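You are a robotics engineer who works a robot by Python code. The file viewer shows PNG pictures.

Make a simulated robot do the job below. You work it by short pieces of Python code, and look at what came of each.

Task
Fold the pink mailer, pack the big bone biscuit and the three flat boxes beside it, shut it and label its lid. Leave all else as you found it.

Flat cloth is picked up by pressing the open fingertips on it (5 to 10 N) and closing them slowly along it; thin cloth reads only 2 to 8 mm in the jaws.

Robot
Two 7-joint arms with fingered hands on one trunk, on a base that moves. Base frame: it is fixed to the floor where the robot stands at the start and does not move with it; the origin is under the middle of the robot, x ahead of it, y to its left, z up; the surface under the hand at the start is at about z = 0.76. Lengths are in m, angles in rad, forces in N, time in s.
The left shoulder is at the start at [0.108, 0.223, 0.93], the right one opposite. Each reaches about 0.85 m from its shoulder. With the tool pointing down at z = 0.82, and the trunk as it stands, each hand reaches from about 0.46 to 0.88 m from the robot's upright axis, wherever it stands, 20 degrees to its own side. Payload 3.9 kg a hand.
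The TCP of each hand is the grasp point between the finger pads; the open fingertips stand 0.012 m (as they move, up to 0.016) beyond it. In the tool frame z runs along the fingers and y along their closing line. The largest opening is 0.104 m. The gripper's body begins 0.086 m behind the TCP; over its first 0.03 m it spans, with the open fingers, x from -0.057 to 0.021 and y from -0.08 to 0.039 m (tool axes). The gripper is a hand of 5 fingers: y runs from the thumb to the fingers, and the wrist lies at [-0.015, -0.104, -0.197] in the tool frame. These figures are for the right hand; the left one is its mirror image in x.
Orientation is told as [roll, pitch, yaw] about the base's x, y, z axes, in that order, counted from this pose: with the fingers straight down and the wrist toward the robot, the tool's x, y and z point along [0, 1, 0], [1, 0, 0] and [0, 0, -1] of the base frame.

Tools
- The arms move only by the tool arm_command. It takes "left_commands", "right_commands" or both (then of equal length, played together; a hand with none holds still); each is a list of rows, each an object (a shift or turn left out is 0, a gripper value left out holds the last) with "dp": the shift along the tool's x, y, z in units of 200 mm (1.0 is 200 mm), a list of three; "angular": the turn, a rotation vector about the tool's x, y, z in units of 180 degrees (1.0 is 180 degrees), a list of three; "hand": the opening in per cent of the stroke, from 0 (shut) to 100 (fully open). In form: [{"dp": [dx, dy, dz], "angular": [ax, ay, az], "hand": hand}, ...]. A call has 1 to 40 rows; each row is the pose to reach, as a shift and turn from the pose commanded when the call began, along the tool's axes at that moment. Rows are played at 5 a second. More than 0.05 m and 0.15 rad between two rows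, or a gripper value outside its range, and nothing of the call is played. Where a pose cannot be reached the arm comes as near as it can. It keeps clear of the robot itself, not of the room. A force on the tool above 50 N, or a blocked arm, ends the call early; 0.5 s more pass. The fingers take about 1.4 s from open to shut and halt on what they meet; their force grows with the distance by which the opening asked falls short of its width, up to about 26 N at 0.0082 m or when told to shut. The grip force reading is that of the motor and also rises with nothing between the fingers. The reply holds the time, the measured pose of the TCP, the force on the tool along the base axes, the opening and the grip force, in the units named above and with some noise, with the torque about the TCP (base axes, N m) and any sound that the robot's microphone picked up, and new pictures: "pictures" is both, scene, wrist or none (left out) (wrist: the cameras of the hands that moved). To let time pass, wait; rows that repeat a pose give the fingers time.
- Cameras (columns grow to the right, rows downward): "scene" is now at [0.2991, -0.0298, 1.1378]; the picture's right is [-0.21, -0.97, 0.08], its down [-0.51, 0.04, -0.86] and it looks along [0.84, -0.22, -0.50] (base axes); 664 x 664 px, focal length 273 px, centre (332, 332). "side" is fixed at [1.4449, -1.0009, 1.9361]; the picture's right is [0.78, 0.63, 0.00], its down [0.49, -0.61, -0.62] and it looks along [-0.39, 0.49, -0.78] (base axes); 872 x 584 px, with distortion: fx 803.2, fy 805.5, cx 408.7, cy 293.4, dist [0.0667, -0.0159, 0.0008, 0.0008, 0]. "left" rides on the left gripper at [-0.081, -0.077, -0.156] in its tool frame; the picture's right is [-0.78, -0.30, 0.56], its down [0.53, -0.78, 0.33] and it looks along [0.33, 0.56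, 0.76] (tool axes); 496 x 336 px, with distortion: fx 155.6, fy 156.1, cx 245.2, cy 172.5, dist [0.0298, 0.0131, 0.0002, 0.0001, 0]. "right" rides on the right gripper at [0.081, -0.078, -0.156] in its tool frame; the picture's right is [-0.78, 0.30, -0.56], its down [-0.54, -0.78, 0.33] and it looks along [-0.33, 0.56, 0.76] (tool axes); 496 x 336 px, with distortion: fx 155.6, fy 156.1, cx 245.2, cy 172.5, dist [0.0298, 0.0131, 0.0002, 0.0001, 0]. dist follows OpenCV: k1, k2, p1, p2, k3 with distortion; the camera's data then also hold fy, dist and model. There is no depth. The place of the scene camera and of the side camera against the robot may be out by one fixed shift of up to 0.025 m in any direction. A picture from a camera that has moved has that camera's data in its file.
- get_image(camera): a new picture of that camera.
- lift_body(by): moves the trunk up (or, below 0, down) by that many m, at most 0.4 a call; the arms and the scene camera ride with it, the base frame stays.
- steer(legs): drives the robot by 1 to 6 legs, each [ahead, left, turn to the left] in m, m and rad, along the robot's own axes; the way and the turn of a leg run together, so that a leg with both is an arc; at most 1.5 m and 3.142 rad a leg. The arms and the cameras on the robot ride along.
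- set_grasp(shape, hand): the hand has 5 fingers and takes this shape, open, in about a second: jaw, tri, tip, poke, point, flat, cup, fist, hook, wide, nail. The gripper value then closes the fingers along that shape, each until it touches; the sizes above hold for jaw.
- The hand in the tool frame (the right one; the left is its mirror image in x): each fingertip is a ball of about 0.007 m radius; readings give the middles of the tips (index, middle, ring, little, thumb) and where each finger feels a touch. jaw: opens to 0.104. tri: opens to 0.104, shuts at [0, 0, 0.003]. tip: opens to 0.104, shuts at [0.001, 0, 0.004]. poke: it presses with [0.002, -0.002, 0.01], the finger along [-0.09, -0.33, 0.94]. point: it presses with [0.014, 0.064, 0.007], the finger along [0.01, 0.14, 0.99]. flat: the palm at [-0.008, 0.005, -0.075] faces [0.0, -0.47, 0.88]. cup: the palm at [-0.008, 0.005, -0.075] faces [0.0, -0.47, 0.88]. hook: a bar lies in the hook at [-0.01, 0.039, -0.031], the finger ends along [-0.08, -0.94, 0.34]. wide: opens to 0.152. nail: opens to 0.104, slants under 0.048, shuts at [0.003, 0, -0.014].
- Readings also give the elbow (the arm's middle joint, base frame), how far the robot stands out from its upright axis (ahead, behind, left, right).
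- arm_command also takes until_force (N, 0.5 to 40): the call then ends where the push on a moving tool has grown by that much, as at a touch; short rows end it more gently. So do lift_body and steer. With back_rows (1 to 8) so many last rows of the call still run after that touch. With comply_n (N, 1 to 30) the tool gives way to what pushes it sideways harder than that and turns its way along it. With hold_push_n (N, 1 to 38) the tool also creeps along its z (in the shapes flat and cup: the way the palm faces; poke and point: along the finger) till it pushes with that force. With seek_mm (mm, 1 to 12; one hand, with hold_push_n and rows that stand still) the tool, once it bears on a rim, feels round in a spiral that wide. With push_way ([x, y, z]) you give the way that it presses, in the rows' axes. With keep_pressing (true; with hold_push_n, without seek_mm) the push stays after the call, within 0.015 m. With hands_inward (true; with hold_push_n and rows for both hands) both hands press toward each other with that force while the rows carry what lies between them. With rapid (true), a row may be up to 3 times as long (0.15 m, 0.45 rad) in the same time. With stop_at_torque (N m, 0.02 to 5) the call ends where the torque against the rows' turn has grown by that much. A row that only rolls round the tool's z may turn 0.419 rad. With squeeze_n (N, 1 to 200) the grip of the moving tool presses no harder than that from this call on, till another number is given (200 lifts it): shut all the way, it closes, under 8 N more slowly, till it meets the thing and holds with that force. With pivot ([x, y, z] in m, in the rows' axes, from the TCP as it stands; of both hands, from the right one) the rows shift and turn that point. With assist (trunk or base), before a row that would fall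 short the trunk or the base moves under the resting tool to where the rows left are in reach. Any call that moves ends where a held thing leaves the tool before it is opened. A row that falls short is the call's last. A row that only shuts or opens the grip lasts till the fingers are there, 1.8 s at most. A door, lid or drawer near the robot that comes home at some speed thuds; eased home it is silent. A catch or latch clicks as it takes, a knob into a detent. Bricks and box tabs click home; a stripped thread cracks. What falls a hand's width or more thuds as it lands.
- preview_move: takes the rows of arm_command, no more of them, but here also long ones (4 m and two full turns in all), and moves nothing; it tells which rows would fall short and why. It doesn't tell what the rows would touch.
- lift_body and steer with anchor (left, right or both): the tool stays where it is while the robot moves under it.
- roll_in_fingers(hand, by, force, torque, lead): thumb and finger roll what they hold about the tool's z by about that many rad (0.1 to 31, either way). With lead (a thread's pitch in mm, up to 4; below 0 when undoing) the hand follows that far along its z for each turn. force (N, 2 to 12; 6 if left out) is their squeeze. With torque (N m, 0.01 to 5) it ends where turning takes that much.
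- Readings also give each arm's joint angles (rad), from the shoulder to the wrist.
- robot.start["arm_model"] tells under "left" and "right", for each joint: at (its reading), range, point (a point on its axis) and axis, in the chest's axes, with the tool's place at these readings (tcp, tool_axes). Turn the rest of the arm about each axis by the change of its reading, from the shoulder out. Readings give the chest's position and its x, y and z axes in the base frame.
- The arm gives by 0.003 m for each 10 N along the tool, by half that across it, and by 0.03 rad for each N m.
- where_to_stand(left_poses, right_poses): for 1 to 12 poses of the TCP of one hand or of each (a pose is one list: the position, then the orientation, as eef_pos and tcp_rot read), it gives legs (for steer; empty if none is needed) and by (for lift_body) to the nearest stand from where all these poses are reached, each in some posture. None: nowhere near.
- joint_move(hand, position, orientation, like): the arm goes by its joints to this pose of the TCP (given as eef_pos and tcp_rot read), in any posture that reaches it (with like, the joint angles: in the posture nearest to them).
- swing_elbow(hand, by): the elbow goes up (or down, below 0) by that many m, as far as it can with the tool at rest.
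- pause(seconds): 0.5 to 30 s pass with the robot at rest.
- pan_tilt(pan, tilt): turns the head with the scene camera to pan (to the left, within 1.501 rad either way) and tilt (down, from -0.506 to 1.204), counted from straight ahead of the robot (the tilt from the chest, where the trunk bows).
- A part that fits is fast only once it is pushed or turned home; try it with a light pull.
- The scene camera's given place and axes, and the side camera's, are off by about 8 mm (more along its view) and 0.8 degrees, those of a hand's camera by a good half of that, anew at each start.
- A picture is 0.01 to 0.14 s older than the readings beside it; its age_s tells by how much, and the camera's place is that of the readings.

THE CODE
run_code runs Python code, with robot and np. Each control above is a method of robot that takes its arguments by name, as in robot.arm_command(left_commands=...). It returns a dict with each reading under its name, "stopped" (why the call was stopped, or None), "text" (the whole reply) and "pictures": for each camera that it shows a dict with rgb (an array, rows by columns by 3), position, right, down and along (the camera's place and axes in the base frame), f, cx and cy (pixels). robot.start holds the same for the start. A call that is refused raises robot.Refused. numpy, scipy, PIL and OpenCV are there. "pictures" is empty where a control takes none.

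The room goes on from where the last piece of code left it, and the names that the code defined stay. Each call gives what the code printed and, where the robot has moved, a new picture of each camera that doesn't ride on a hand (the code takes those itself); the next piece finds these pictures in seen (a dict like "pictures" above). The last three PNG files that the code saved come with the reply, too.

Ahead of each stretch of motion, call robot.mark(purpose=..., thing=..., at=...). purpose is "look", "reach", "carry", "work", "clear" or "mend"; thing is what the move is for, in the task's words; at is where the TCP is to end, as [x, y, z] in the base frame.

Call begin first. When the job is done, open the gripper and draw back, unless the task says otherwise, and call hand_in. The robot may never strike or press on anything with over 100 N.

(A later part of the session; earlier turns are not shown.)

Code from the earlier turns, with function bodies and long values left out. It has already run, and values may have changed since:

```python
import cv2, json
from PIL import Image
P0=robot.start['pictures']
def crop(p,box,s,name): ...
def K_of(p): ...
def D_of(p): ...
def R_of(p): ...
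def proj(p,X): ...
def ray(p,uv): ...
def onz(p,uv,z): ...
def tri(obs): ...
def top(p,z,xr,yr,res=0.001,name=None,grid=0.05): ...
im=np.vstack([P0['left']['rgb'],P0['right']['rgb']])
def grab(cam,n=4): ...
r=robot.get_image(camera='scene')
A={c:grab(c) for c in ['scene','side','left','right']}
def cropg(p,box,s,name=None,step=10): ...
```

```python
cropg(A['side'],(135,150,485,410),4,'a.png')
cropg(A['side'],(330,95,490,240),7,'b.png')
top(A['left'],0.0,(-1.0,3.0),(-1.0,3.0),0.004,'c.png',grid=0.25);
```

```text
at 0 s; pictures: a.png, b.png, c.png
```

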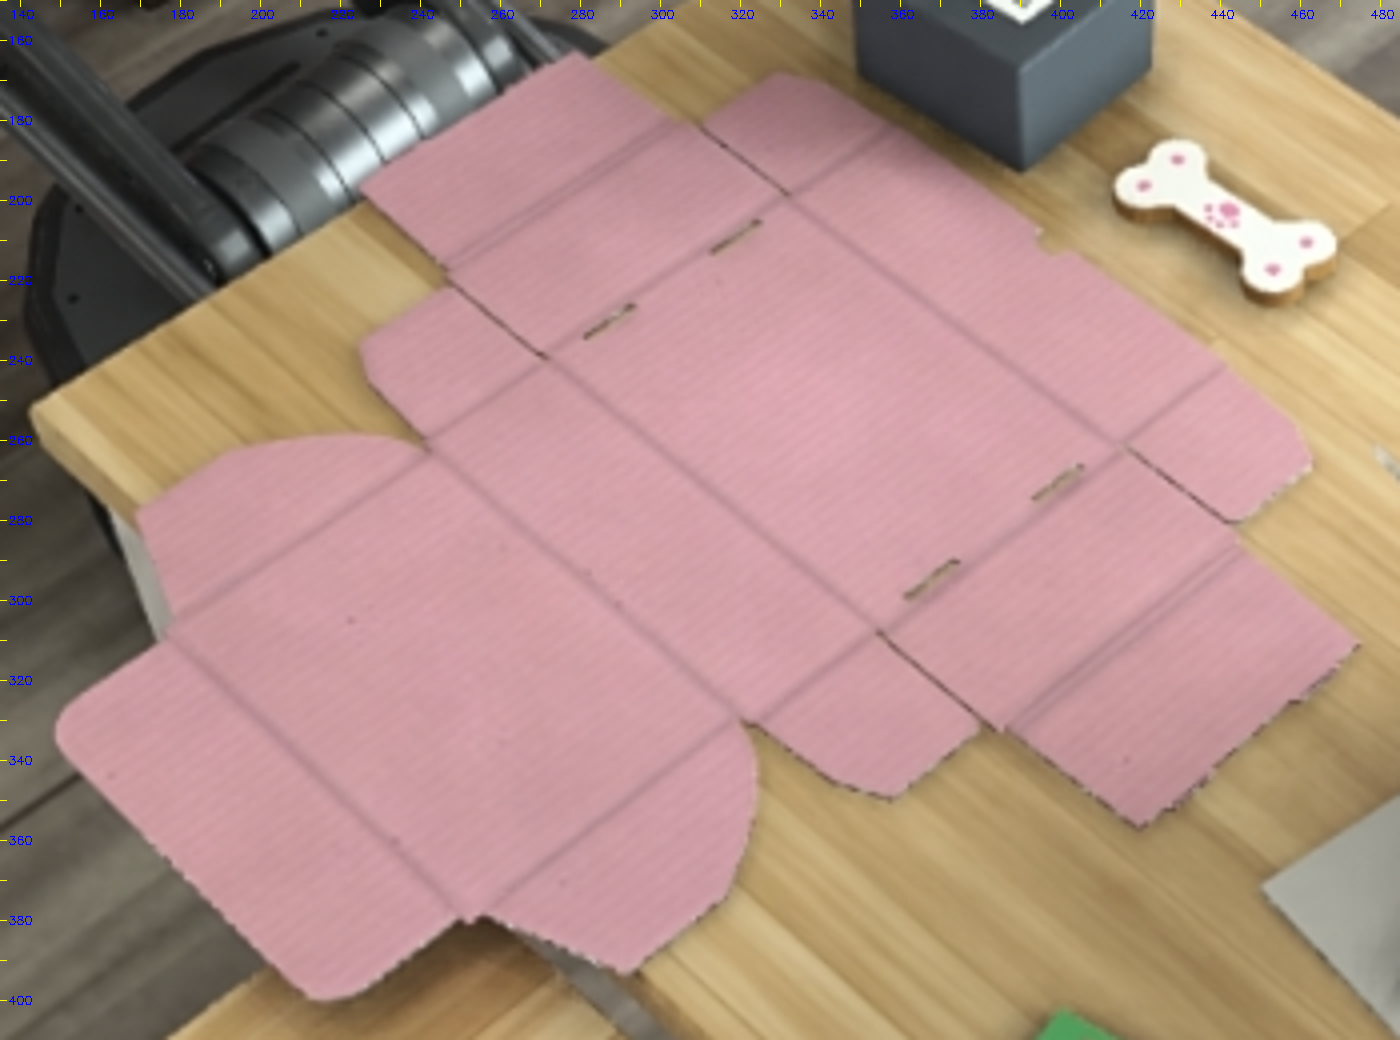

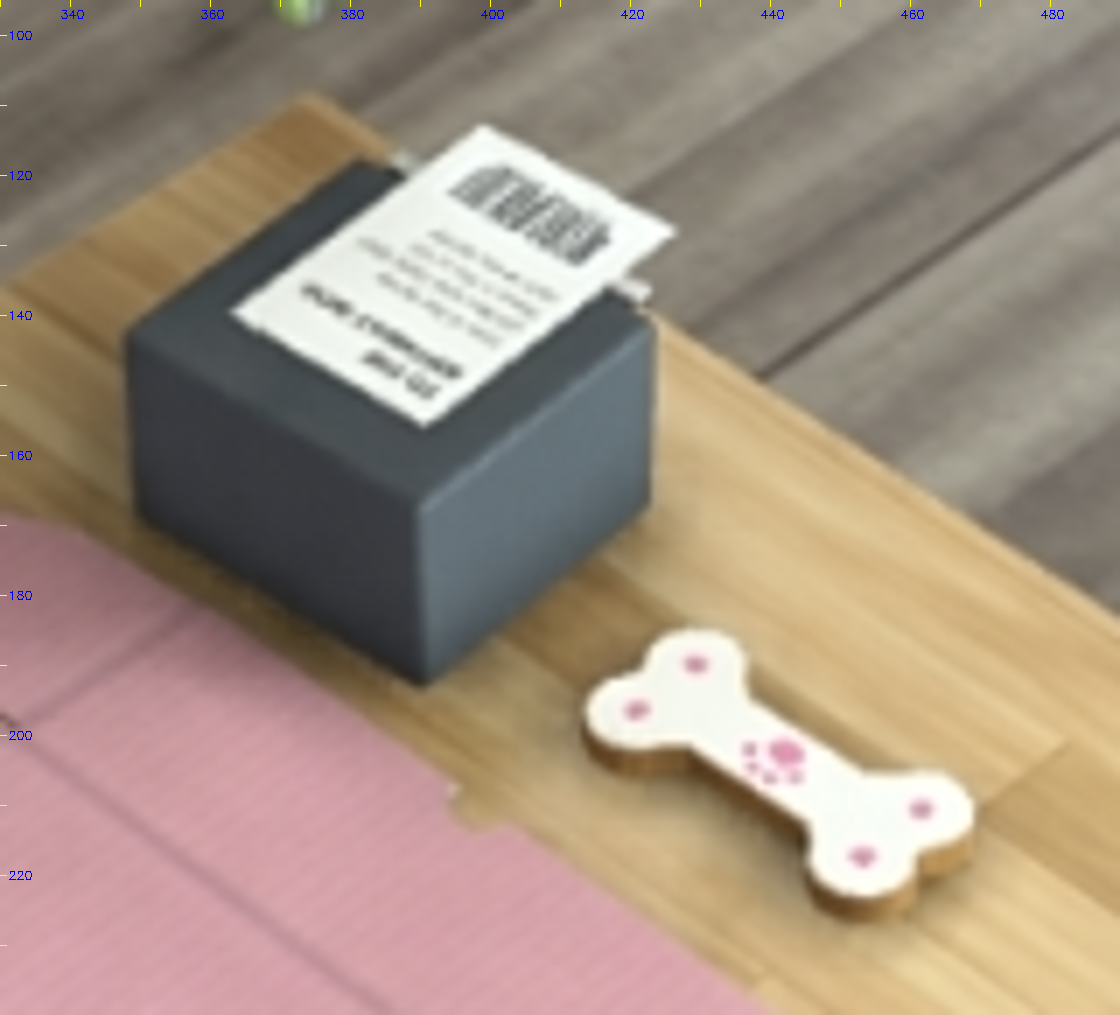

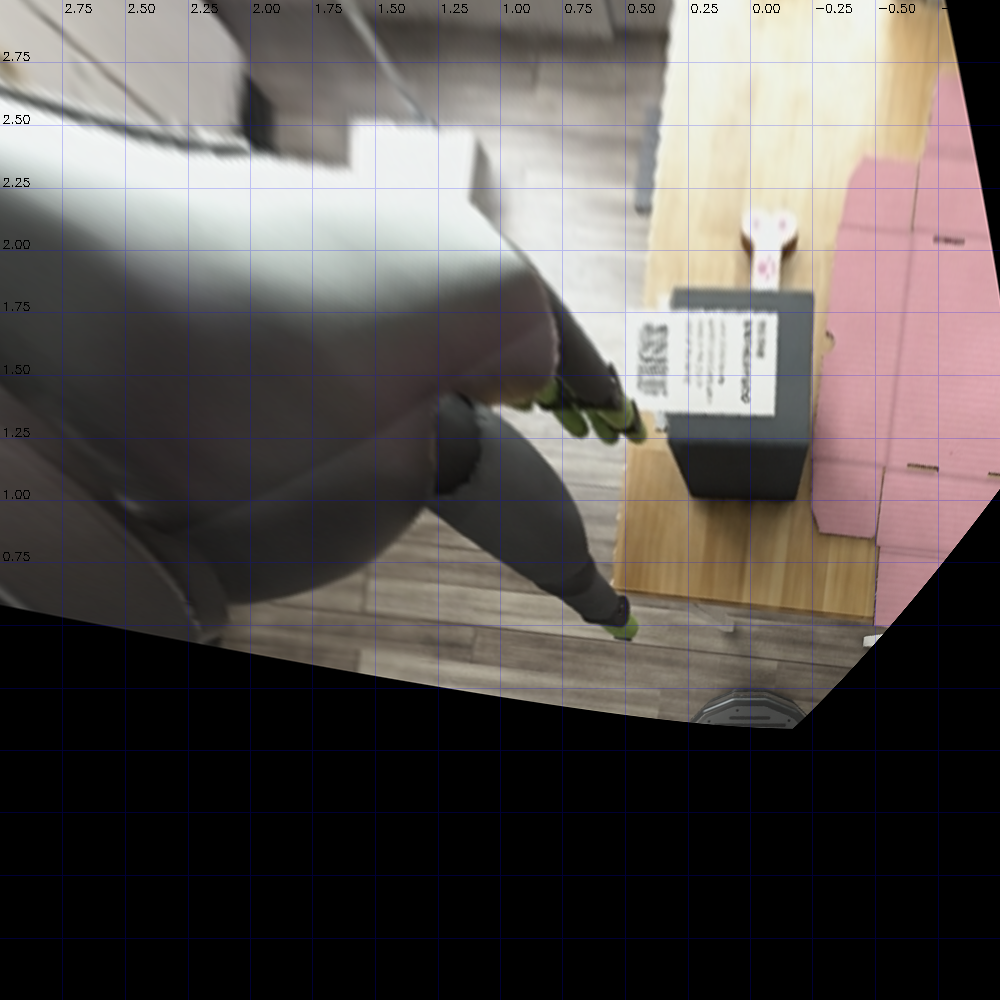

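```python
from scipy.optimize import least_squares
from scipy.spatial.transform import Rotation as Rot
def cv(d,o,s): return {k:(o[0]+v[0]/s,o[1]+v[1]/s) for k,v in d.items()}
OB={}
OB['scene']=cv(dict(FN=(255,541),BN=(629,522),FF=(186,190),BF=(447,188),sN1=(345,528),sN2=(538,518),sF1=(249,198),sF2=(385,194),
 iN1=(381,1047),iN2=(868,993),oN1=(297,749),oN2=(735,716),eFN_in=(276,727),eFN_out=(122,738),eFN_h=(70,547),eBN_in=(735,690),eBN_out=(871,683),
 LN=(793,497),wN1=(1050,632),wN2=(1175,625),LtN=(1098,481),iF1=(171,65),iF2=(366,64),dot1=(398,490),dot2=(890,394),LF=(572,193),eFF_out=(82,128),eBF_in=(415,129),eBF_out=(498,128),wF2=(700,137)),(290,310),4)
OB['left']=cv(dict(FN=(653,375),FF=(420,135),sN1=(772,295),sF1=(492,80),iN1=(1078,703),oN1=(797,509),eFN_in=(762,506),eFN_out=(594,583),eFN_h=(470,484),dot1=(832,214),T1=(208,945),
 lb1=(281,378),lb2=(351,481),bone3=(238,303),bone4=(204,341),paw=(236,357),eFF_out=(299,165)),(200,0),4)
OB['right']=cv(dict(FN=(697,564),BN=(898,718),FF=(885,392),BF=(1020,520),sN1=(754,597),sN2=(856,677),sF1=(914,428),sF2=(987,496),iN1=(481,776),iN2=(748,934),oN2=(838,815),
 eFN_in=(603,635),eFN_out=(507,570),eFN_h=(586,475),eBN_in=(851,808),eBN_out=(917,854),LN=(983,775),iF1=(967,328),iF2=(1065,435),T2=(1024,1080),
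 lb1=(578,272),lb2=(464,339),lb3=(89,75),lb4=(303,47),bone3=(734,264),bone4=(701,232),paw=(677,265),bone1=(658,309),eFF_out=(866,308)),(0,0),4)
OB['side']=cv(dict(FN=(790,195),BN=(548,358),FF=(1125,447),BF=(877,630),sN1=(736,237),sN2=(609,321),sF1=(1058,482),sF2=(932,579),iN1=(577,52),iN2=(359,187),
 eFN_out=(778,72),eFN_h=(890,122),eBN_out=(359,346),LN=(431,452),wN1=(228,455),wN2=(138,513),LtN=(162,636),iF1=(1360,646),iF2=(1141,826),dot1=(718,282),dot2=(351,620),LF=(740,718),
 eFF_out=(1311,465),eBF_in=(979,731),eBF_out=(891,798),wF2=(626,972),T2=(31,408),eFN_in=(700,122),eBN_in=(450,288)),(135,150),4)
OB['side'].update(cv(dict(lb1=(424,425),lb2=(231,312),lb3=(483,124),lb4=(677,232),bone1=(637,710),bone2=(696,664),bone3=(863,856),bone4=(922,809),paw=(787,752),T1=(311,91)),(330,95),7))
OB['scene'].update({'T1':(120,589.5),'T2':(644,535.5)})
def adj(p,d):
    q=dict(p); R=R_of(p)@Rot.from_rotvec(d[3:]).as_matrix().T
    q['position']=p['position']+d[:3]; q['right'],q['down'],q['along']=R; return q
cams=['scene','side','left','right']
names=sorted({k for c in cams for k in OB[c] if sum(k in OB[cc] for cc in cams)>1})
X0=np.array([tri([(A[c],OB[c][n]) for c in cams if n in OB[c]])[0] for n in names])
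sig={'scene':[0.015]*3+[0.01]*3,'side':[0.015]*3+[0.01]*3,'left':[0.003]*3+[0.006]*3,'right':[0.003]*3+[0.006]*3}
flat=[names.index(n) for n in ['FN','BN','FF','BF','sN1','sN2','sF1','sF2','dot1']]
def res(x):
    r=[];X=x[25:].reshape(-1,3)
    for i,c in enumerate(cams):
        q=adj(A[c],x[6*i:6*i+6]); idx=[j for j,n in enumerate(names) if n in OB[c]]
        r.append(((proj(q,X[idx])-np.array([OB[c][names[j]] for j in idx]))/0.5).ravel()); r.append(x[6*i:6*i+6]/sig[c])
    r.append((X[flat,2]-x[24])/0.0003)
    r.append((X[[names.index('T1'),names.index('T2')],2]-x[24]+0.002)/0.001)
    return np.concatenate(r)
s=least_squares(res,np.r_[np.zeros(24),0.76,X0.ravel()],loss='soft_l1')
print(s.cost,len(s.fun)); 
for i,c in enumerate(cams): print(c,np.round(s.x[6*i:6*i+6],4))
print('zfloor',s.x[24])
XP=dict(zip(names,s.x[25:].reshape(-1,3)))
C0={c:adj(A[c],s.x[6*i:6*i+6]) for i,c in enumerate(cams)}
DC={c:s.x[6*i:6*i+6].copy() for i,c in enumerate(cams)}
ctr=np.mean([XP[n] for n in ['FN','BN','FF','BF']],0); u=(XP['FF']+XP['BF']-XP['FN']-XP['BN']); yaw=np.arctan2(u[1],u[0]); print(ctr,yaw,np.degrees(yaw))
Rb=Rot.from_euler('z',yaw).as_matrix()
for n in names: print(n,np.round(XP[n],4),np.round((XP[n]-ctr)@Rb*1000,1),[round(float(np.linalg.norm(proj(C0[c],XP[n])[0]-OB[c][n])),1) for c in cams if n in OB[c]])
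```

```text
34.579968732027304 267
scene [ 0.0179 -0.0098  0.      0.008  -0.0103 -0.002 ]
side [ 0.009   0.0056 -0.0037  0.0066  0.005  -0.0045]
left [ 0.0026 -0.0024 -0.0047  0.0001  0.0025  0.0024]
right [-0.0065  0.0027  0.0059  0.0023  0.0032  0.    ]
zfloor 0.766009329877249
[ 0.69894908 -0.25246032  0.7660131 ] -0.1145043453756013 -6.560615725930279
BF [ 0.8094 -0.3457  0.7661] [ 1.204e+02 -8.000e+01  1.000e-01] [0.4, 0.3, 0.9]
BN [ 0.5704 -0.3182  0.766 ] [-120.2  -80.    -0. ] [0.1, 0.2, 0.4]
FF [ 0.8288 -0.1869  0.766 ] [121.5  80.   -0. ] [0.3, 0.3, 0.2, 0.3]
FN [ 0.5872 -0.1591  0.766 ] [-121.7   80.    -0. ] [0.3, 0.3, 0.2, 0.7]
LF [ 0.7943 -0.4222  0.7674] [ 114.1 -157.7    1.4] [0.0, 0.0]
LN [ 0.5697 -0.3975  0.7665] [-111.8 -158.8    0.5] [0.5, 0.5, 1.0]
LtN [ 0.5556 -0.5506  0.7655] [-108.4 -312.6   -0.6] [0.3, 0.4]
T1 [0.4641 0.1214 0.7638] [-276.   344.6   -2.2] [0.2, 0.4, 0.1]
T2 [ 0.3973 -0.4953  0.7633] [-271.9 -275.7   -2.7] [0.4, 0.3, 1.2]
bone1 [ 0.7312 -0.0464  0.7739] [  8.5 208.4   7.9] [0.1, 0.1]
bone3 [ 0.8187 -0.0537  0.7745] [ 96.3 211.2   8.5] [0.2, 0.3, 0.4]
bone4 [ 0.8197 -0.0247  0.7719] [ 94.  240.1   5.9] [0.3, 0.6, 0.8]
dot1 [ 0.6015 -0.227   0.766 ] [-99.7  14.2  -0. ] [0.1, 0.4, 0.2]
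dot2 [ 0.6165 -0.4918  0.7672] [ -54.5 -247.2    1.2] [0.0, 0.0]
eBF_in [ 0.8812 -0.3581  0.7632] [193.1 -84.2  -2.8] [0.4, 0.3]
eBF_out [ 0.8746 -0.4124  0.7653] [ 192.8 -138.9   -0.7] [0.5, 0.3]
eBN_in [ 0.4979 -0.3151  0.7659] [-192.6  -85.2   -0.2] [0.1, 0.6, 0.4]
eBN_out [ 0.4918 -0.3695  0.7649] [-192.4 -139.9   -1.2] [0.1, 0.1, 0.2]
eFF_out [ 0.9052 -0.1374  0.7642] [191.7 137.8  -1.8] [0.4, 0.5, 0.5, 0.9]
eFN_h [ 0.5943 -0.086   0.7676] [-122.9  153.4    1.6] [0.5, 0.4, 0.7, 0.2]
eFN_in [ 0.5149 -0.1462  0.7648] [-195.    84.6   -1.2] [0.1, 0.7, 0.2, 0.3]
eFN_out [ 0.5205 -0.0935  0.7655] [-195.4  137.5   -0.5] [0.2, 0.1, 0.3, 0.2]
iF1 [ 0.9871 -0.2129  0.7634] [281.7  72.2  -2.6] [0.5, 0.1, 0.5]
iF2 [ 0.97   -0.3551  0.7646] [281.  -70.9  -1.4] [0.4, 0.3, 0.3]
iN1 [ 0.4255 -0.1486  0.7658] [-2.836e+02  7.200e+01 -2.000e-01] [0.1, 0.3, 0.1, 0.3]
iN2 [ 0.4099 -0.2937  0.7661] [-2.824e+02 -7.400e+01  1.000e-01] [0.2, 0.6, 0.1]
lb1 [ 0.65   -0.0433  0.8375] [-72.5 202.2  71.5] [0.4, 0.2, 0.5]
lb2 [ 0.5748 -0.0417  0.8379] [-147.4  195.2   71.8] [0.1, 0.1, 0.1]
lb3 [0.578  0.0722 0.8371] [-157.2  308.7   71.1] [0.1, 0.1]
lb4 [0.655  0.0697 0.8372] [-80.4 315.   71.2] [0.1, 0.0]
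oN1 [ 0.5088 -0.1523  0.7612] [-200.4   77.8   -4.8] [0.2, 0.3]
oN2 [ 0.4903 -0.3105  0.7637] [-200.6  -81.5   -2.3] [0.1, 0.1]
paw [ 0.7764 -0.0338  0.7747] [ 52.  226.1   8.6] [0.2, 0.3, 0.2]
sF1 [ 0.8173 -0.2235  0.766 ] [ 1.143e+02  4.230e+01 -1.000e-01] [0.6, 0.2, 0.2, 0.1]
sF2 [ 0.8093 -0.3064  0.766 ] [115.8 -40.9  -0. ] [0.2, 0.1, 0.2]
sN1 [ 0.5868 -0.1985  0.7661] [-1.176e+02  4.080e+01  1.000e-01] [0.4, 0.1, 0.4, 0.5]
sN2 [ 0.5782 -0.2804  0.7661] [-116.8  -41.5    0. ] [0.2, 0.8, 0.4]
wF2 [ 0.846  -0.5498  0.7662] [ 1.801e+02 -2.786e+02  2.000e-01] [0.1, 0.1]
wN1 [ 0.4967 -0.4576  0.7655] [-177.5 -226.9   -0.5] [0.3, 0.6]
wN2 [ 0.4899 -0.5099  0.7667] [-178.2 -279.7    0.7] [0.3, 0.6]
at 0 s; pictures: none, as the robot has not moved
```

```python
a=cropg(A['scene'],(490,260,664,490),5)
b=cropg(A['scene'],(100,420,220,650),5)
Image.fromarray(np.hstack([a,b])).save('a.png')
a=cropg(A['left'],(150,120,300,280),5); b=cropg(A['right'],(200,120,350,280),5)
Image.fromarray(np.hstack([a,b])).save('b.png')
cropg(A['side'],(0,0,420,260),3.3,'c.png');
```

```text
at 0 s; pictures: a.png, b.png, c.png
```

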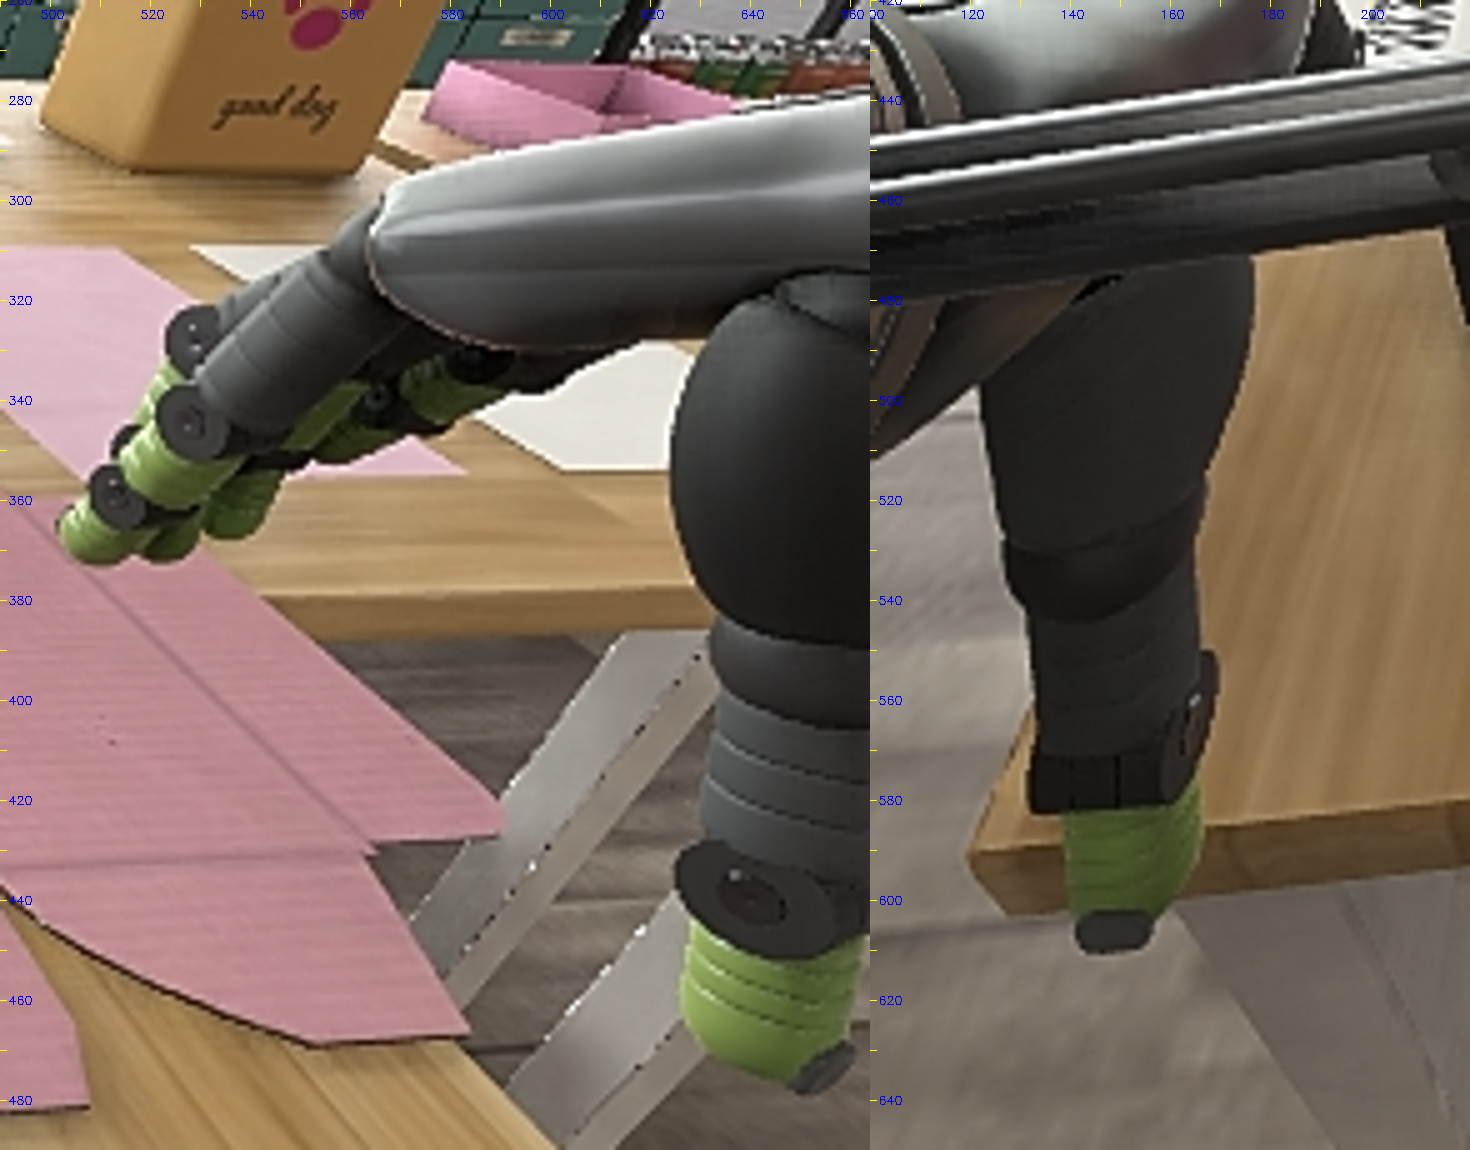

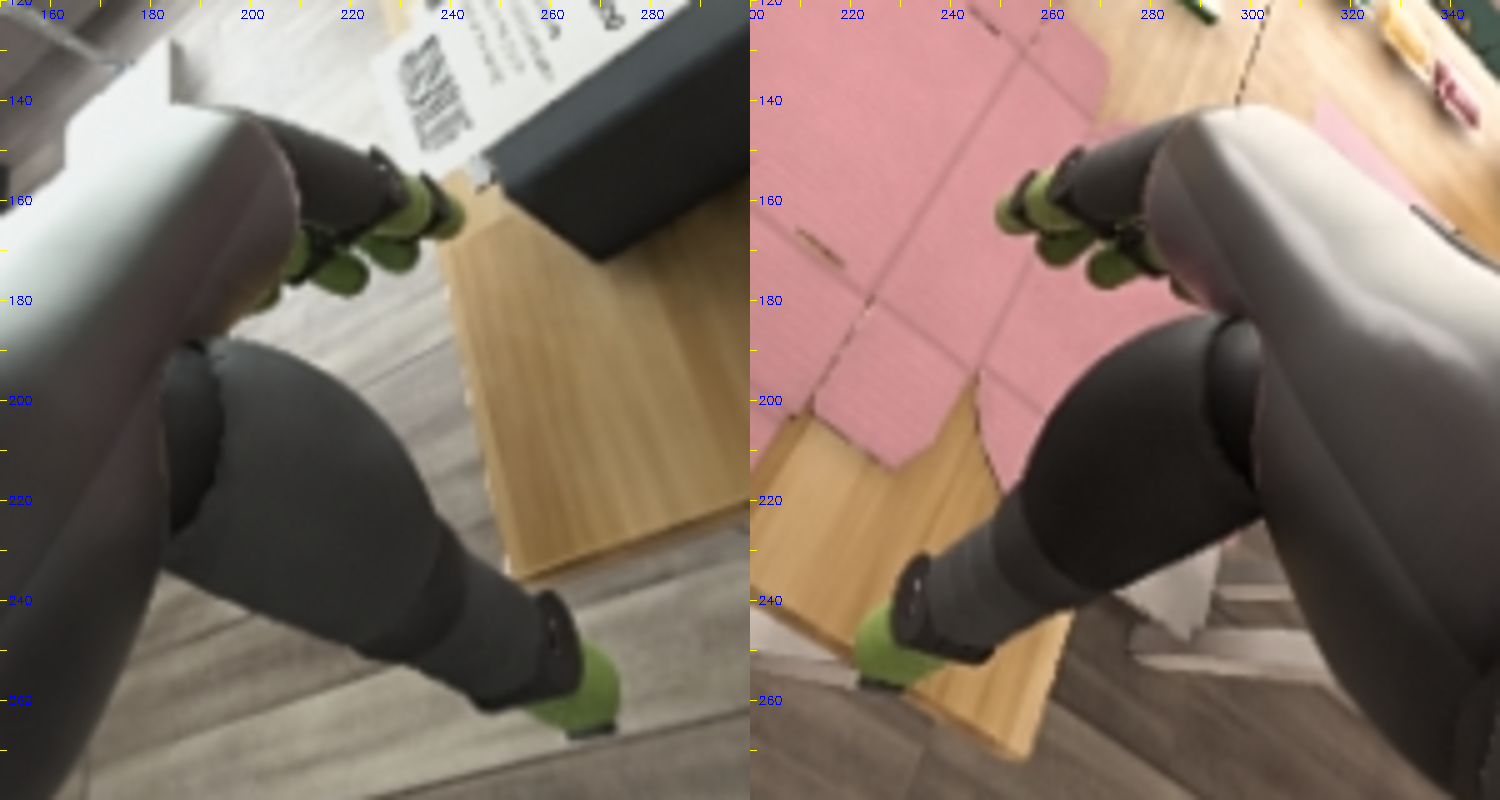

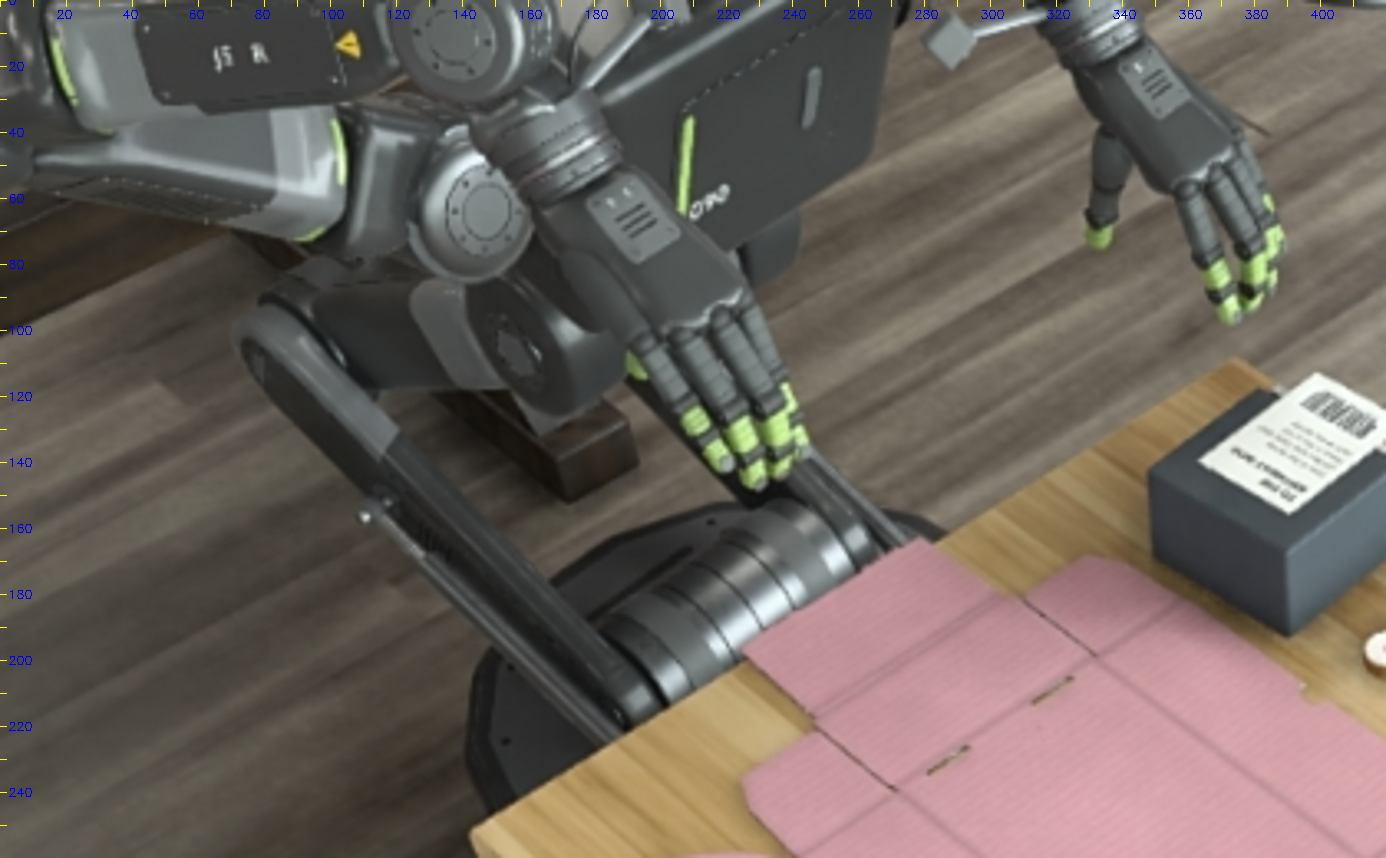

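```python
RT0=np.array([[0,1,0],[1,0,0],[0,0,-1.]]).T   # columns: tool x,y,z at zero orientation
def R_from_rpy(rpy): return Rot.from_euler('xyz',rpy).as_matrix()@RT0
def rpy_from_R(R): return Rot.from_matrix(R@RT0.T).as_euler('xyz')
S=robot.start
def tcp(r,h): return np.array(r[h+'_eef_pos'],float),R_from_rpy(r[h+'_tcp_rot'])
pR,RR=tcp(S,'right'); pL,RL=tcp(S,'left')
def s5(x,y): return (490+x/5,260+y/5)
def r5(x,y): return (200+(x-750)/5,120+y/5)
def sd(x,y): return (x/3.3,y/3.3)
pts={'idx_tip':[(C0['scene'],s5(92,533)),(C0['right'],r5(1017,215)),(C0['side'],sd(778,470))],
'idx_dip_disc':[(C0['scene'],s5(118,497)),(C0['right'],r5(1025,190))],
'idx_pip_disc':[(C0['scene'],s5(193,423)),(C0['right'],r5(1071,170))],
'th_tip':[(C0['scene'],s5(765,1025)),(C0['right'],r5(884,655))],
'th_ip_disc':[(C0['scene'],s5(753,895)),(C0['right'],r5(912,595))],
'th_nail':[(C0['scene'],s5(822,1072)),(C0['right'],r5(883,686))]}
for k,o in pts.items():
    X,e=tri(o); print(k,np.round((X-pR)@RR,4),np.round(e,4))
# rays intersected with the plane x_tool=const
def onplane(p,uv,p0,n):
    d=ray(p,uv)[0]; return p['position']+d*((p0-p['position'])@n)/(d@n)
for k,uv,xo in [('idx_tip',s5(92,533),0.006),('dip',s5(118,497),0.014),('pip',s5(193,423),0.016),('mcp',s5(385,250),0.012),('thtip',s5(765,1025),0),('thip',s5(753,895),0.009),('thnail',s5(822,1072),0)]:
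    print(k,np.round((onplane(C0['scene'],uv,pR+RR[:,0]*xo,RR[:,0])-pR)@RR,4))
for k,uv in [('mcp_idx',sd(735,318)),('mcp_mid',sd(705,325)),('mcp_ring',sd(675,340)),('flange',sd(548,150))]:
    for xo in (0.008,-0.011,-0.028): print(k,xo,np.round((onplane(C0['side'],uv,pR+RR[:,0]*xo,RR[:,0])-pR)@RR,4))
print('foot behind',onz(C0['side'],[(173,152),(193,137),(135,118)],0.0))
print('base',onz(C0['side'],[(141,215),(285,160)],0.2))
print('table2 corner',tri([(C0['scene'],(497,356)),(C0['side'],(233,432))]), tri([(C0['scene'],(583,355)),(C0['side'],(104,532))]))
print('printer',[np.round(onz(C0['side'],(330+x/7,95+y/7),z)[0],3) for x,y,z in [(128,335,.836),(421,505,.836),(655,322,.836),(360,158,.836),(424,686,.763),(135,512,.763)]])
cropg(A['side'],(0,330,560,584),2.4,'a.png')
top(C0['side'],0.0,(-1.2,1.2),(-1.0,2.2),0.003,'b.png',grid=0.2)
top(C0['scene'],0.0,(0,3.0),(-2.0,2.2),0.004,'c.png',grid=0.2);
```

```text
idx_tip [-0.0045  0.0608  0.0087] [0.0042 0.0059 0.009 ]
idx_dip_disc [ 0.0123  0.0514 -0.013 ] [0.0001 0.0001]
idx_pip_disc [ 0.0137  0.0436 -0.0364] [0.0005 0.0005]
th_tip [ 0.0012 -0.0625 -0.001 ] [0.0012 0.0012]
th_ip_disc [ 0.0099 -0.0548 -0.0212] [0.0006 0.0006]
th_nail [-0.0024 -0.0678  0.0018] [0.0007 0.0007]
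idx_tip [0.006  0.0578 0.0016]
dip [ 0.014  0.05  -0.014]
pip [ 0.016   0.0415 -0.0373]
mcp [ 0.012   0.0284 -0.0794]
thtip [-0.     -0.0609  0.    ]
thip [ 0.009  -0.0539 -0.0206]
thnail [-0.     -0.0678  0.0004]
mcp_idx 0.008 [ 0.008   0.0201 -0.0636]
mcp_idx -0.011 [-0.011   0.0464 -0.0877]
mcp_idx -0.028 [-0.028   0.07   -0.1092]
mcp_mid 0.008 [ 0.008  -0.0082 -0.0454]
mcp_mid -0.011 [-0.011   0.0189 -0.0699]
mcp_mid -0.028 [-0.028   0.0432 -0.0919]
mcp_ring 0.008 [ 0.008  -0.0393 -0.0201]
mcp_ring -0.011 [-0.011  -0.0113 -0.0453]
mcp_ring -0.028 [-0.028   0.0137 -0.0679]
flange 0.008 [ 0.008  -0.1118 -0.1098]
flange -0.011 [-0.011  -0.0819 -0.1327]
flange -0.028 [-0.028  -0.0551 -0.1531]
foot behind [[-0.58373769  0.21092731  0.        ]
 [-0.5897712   0.31085469  0.        ]
 [-0.83540654  0.24914982  0.        ]]
base [[-0.23195325 -0.16138199  0.2       ]
 [-0.06789281  0.28319909  0.2       ]]
table2 corner (array([ 0.8148124 , -0.64915847,  0.73888669]), [np.float64(0.008599222025485046), np.float64(0.008599222025485237)]) (array([ 0.78327933, -0.89470374,  0.74604327]), [np.float64(0.00037912790324418864), np.float64(0.00037912790324428426)])
printer [array([ 0.556, -0.067,  0.836]), array([ 0.67 , -0.07 ,  0.836]), array([0.674, 0.034, 0.836]), array([0.558, 0.038, 0.836]), array([ 0.669, -0.069,  0.763]), array([ 0.552, -0.065,  0.763])]
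at 0 s; pictures: a.png, b.png, c.png
```

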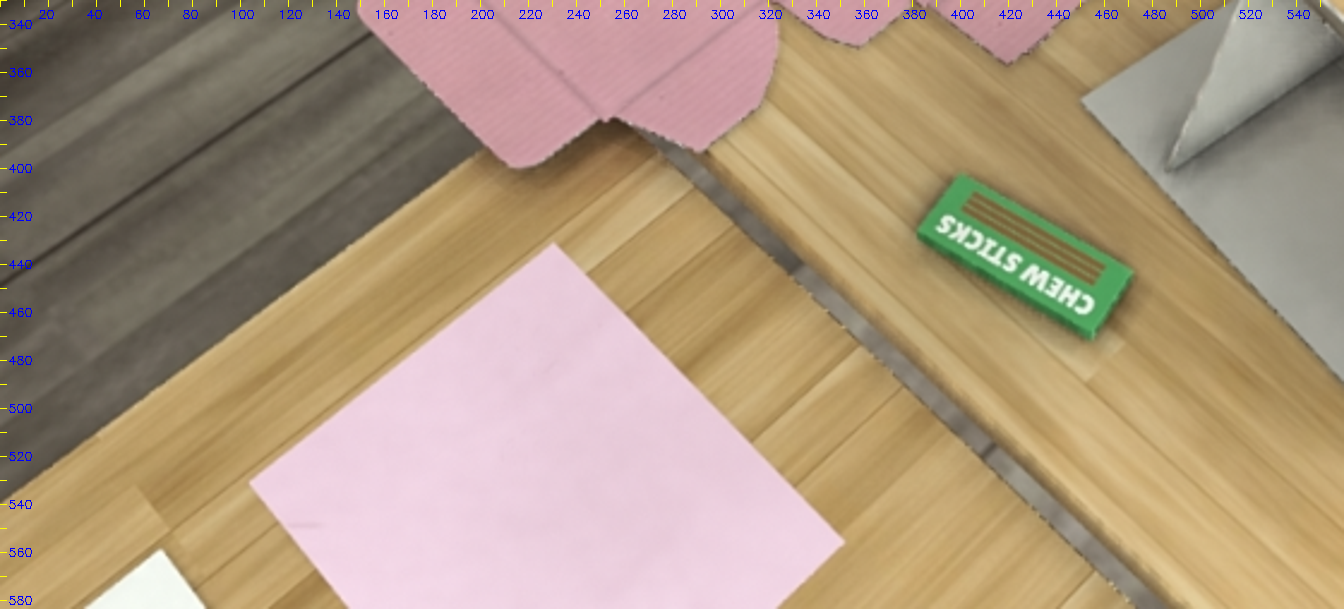

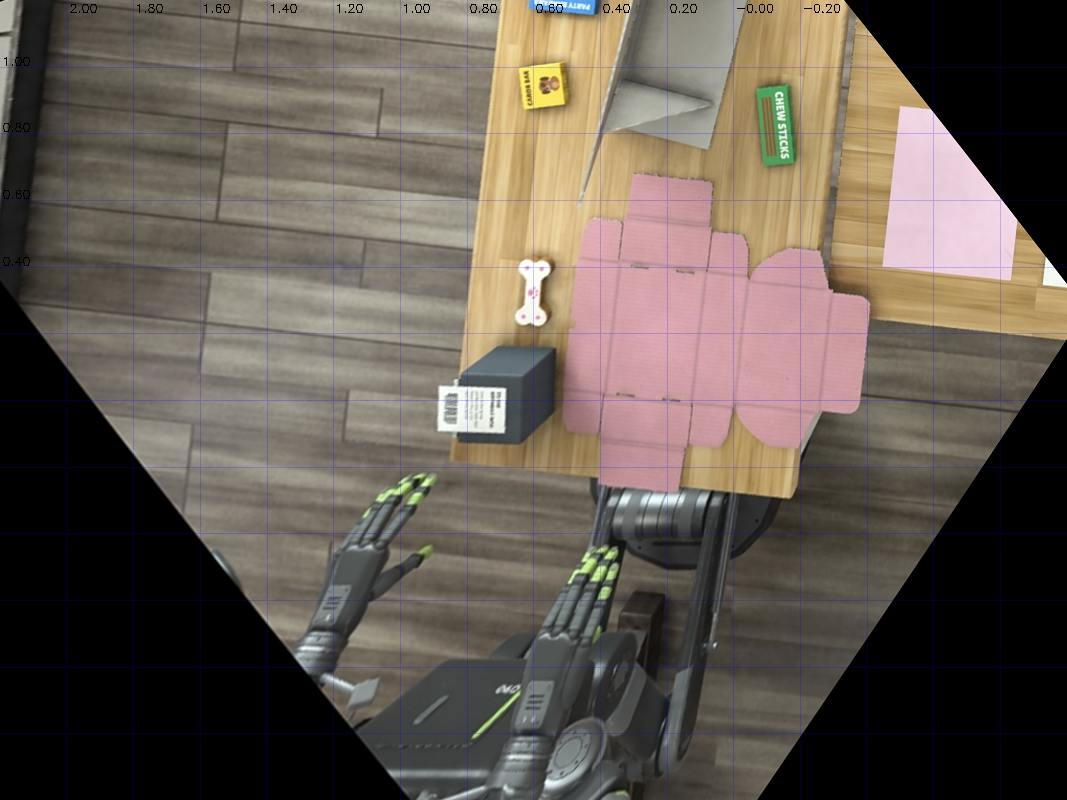

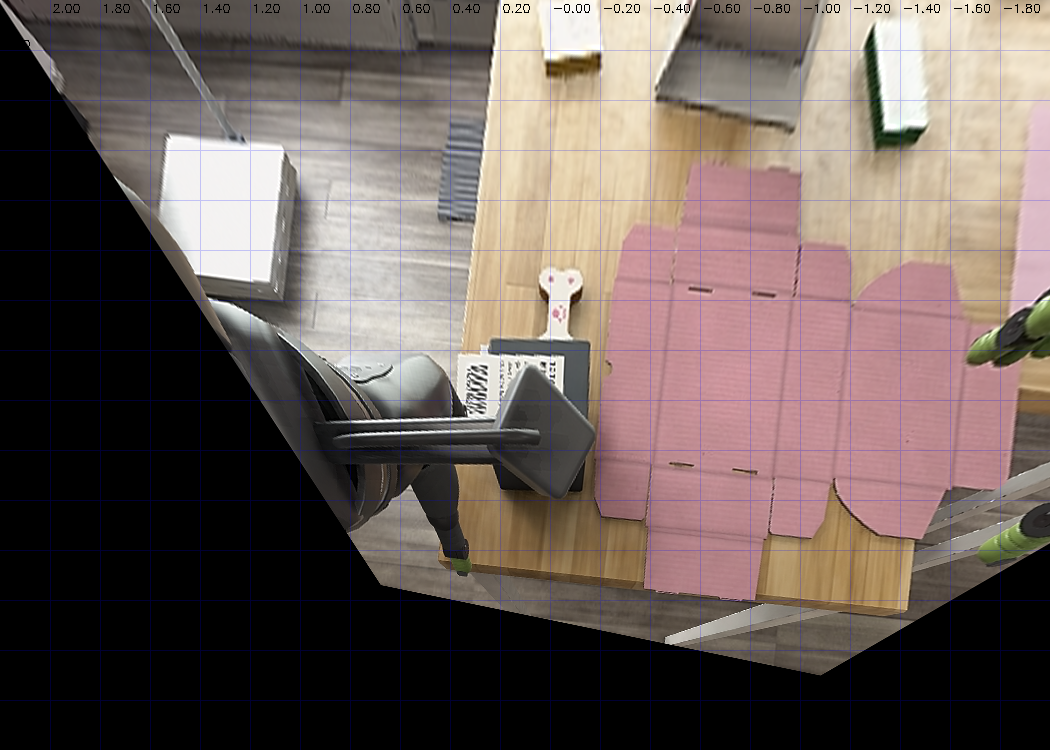

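```python
p=dict(A['side']); p['rgb']=(255*(A['side']['rgb']/255.)**0.6).astype(np.uint8)
cropg(p,(0,0,260,260),4.5,'a.png')
for z in (0,0.1,0.2,0.45,0.75):
    print(z,np.round(onz(C0['side'],[(0,100),(70,72),(0,70),(30,60),(173,152),(193,137),(135,118)],z)[:,:2],2).tolist())
print('knee', [np.round(onz(C0['side'],[(82,100)],z)[0],2) for z in (0.3,0.4,0.5,0.6)])
```

```text
0 [[-1.3, 0.0], [-1.25, 0.27], [-1.46, 0.11], [-1.43, 0.22], [-0.58, 0.21], [-0.59, 0.31], [-0.84, 0.25]]
0.1 [[-1.16, -0.05], [-1.11, 0.21], [-1.31, 0.05], [-1.28, 0.16], [-0.48, 0.15], [-0.48, 0.24], [-0.72, 0.18]]
0.2 [[-1.02, -0.1], [-0.97, 0.14], [-1.16, -0.0], [-1.13, 0.1], [-0.37, 0.09], [-0.38, 0.18], [-0.6, 0.12]]
0.45 [[-0.66, -0.23], [-0.62, -0.02], [-0.78, -0.15], [-0.76, -0.06], [-0.11, -0.07], [-0.11, 0.01], [-0.3, -0.04]]
0.75 [[-0.23, -0.39], [-0.2, -0.22], [-0.33, -0.32], [-0.31, -0.25], [0.21, -0.26], [0.2, -0.2], [0.05, -0.23]]
knee [array([-0.68,  0.01,  0.3 ]), array([-0.55, -0.05,  0.4 ]), array([-0.42, -0.11,  0.5 ]), array([-0.29, -0.18,  0.6 ])]
at 0 s; pictures: a.png
```

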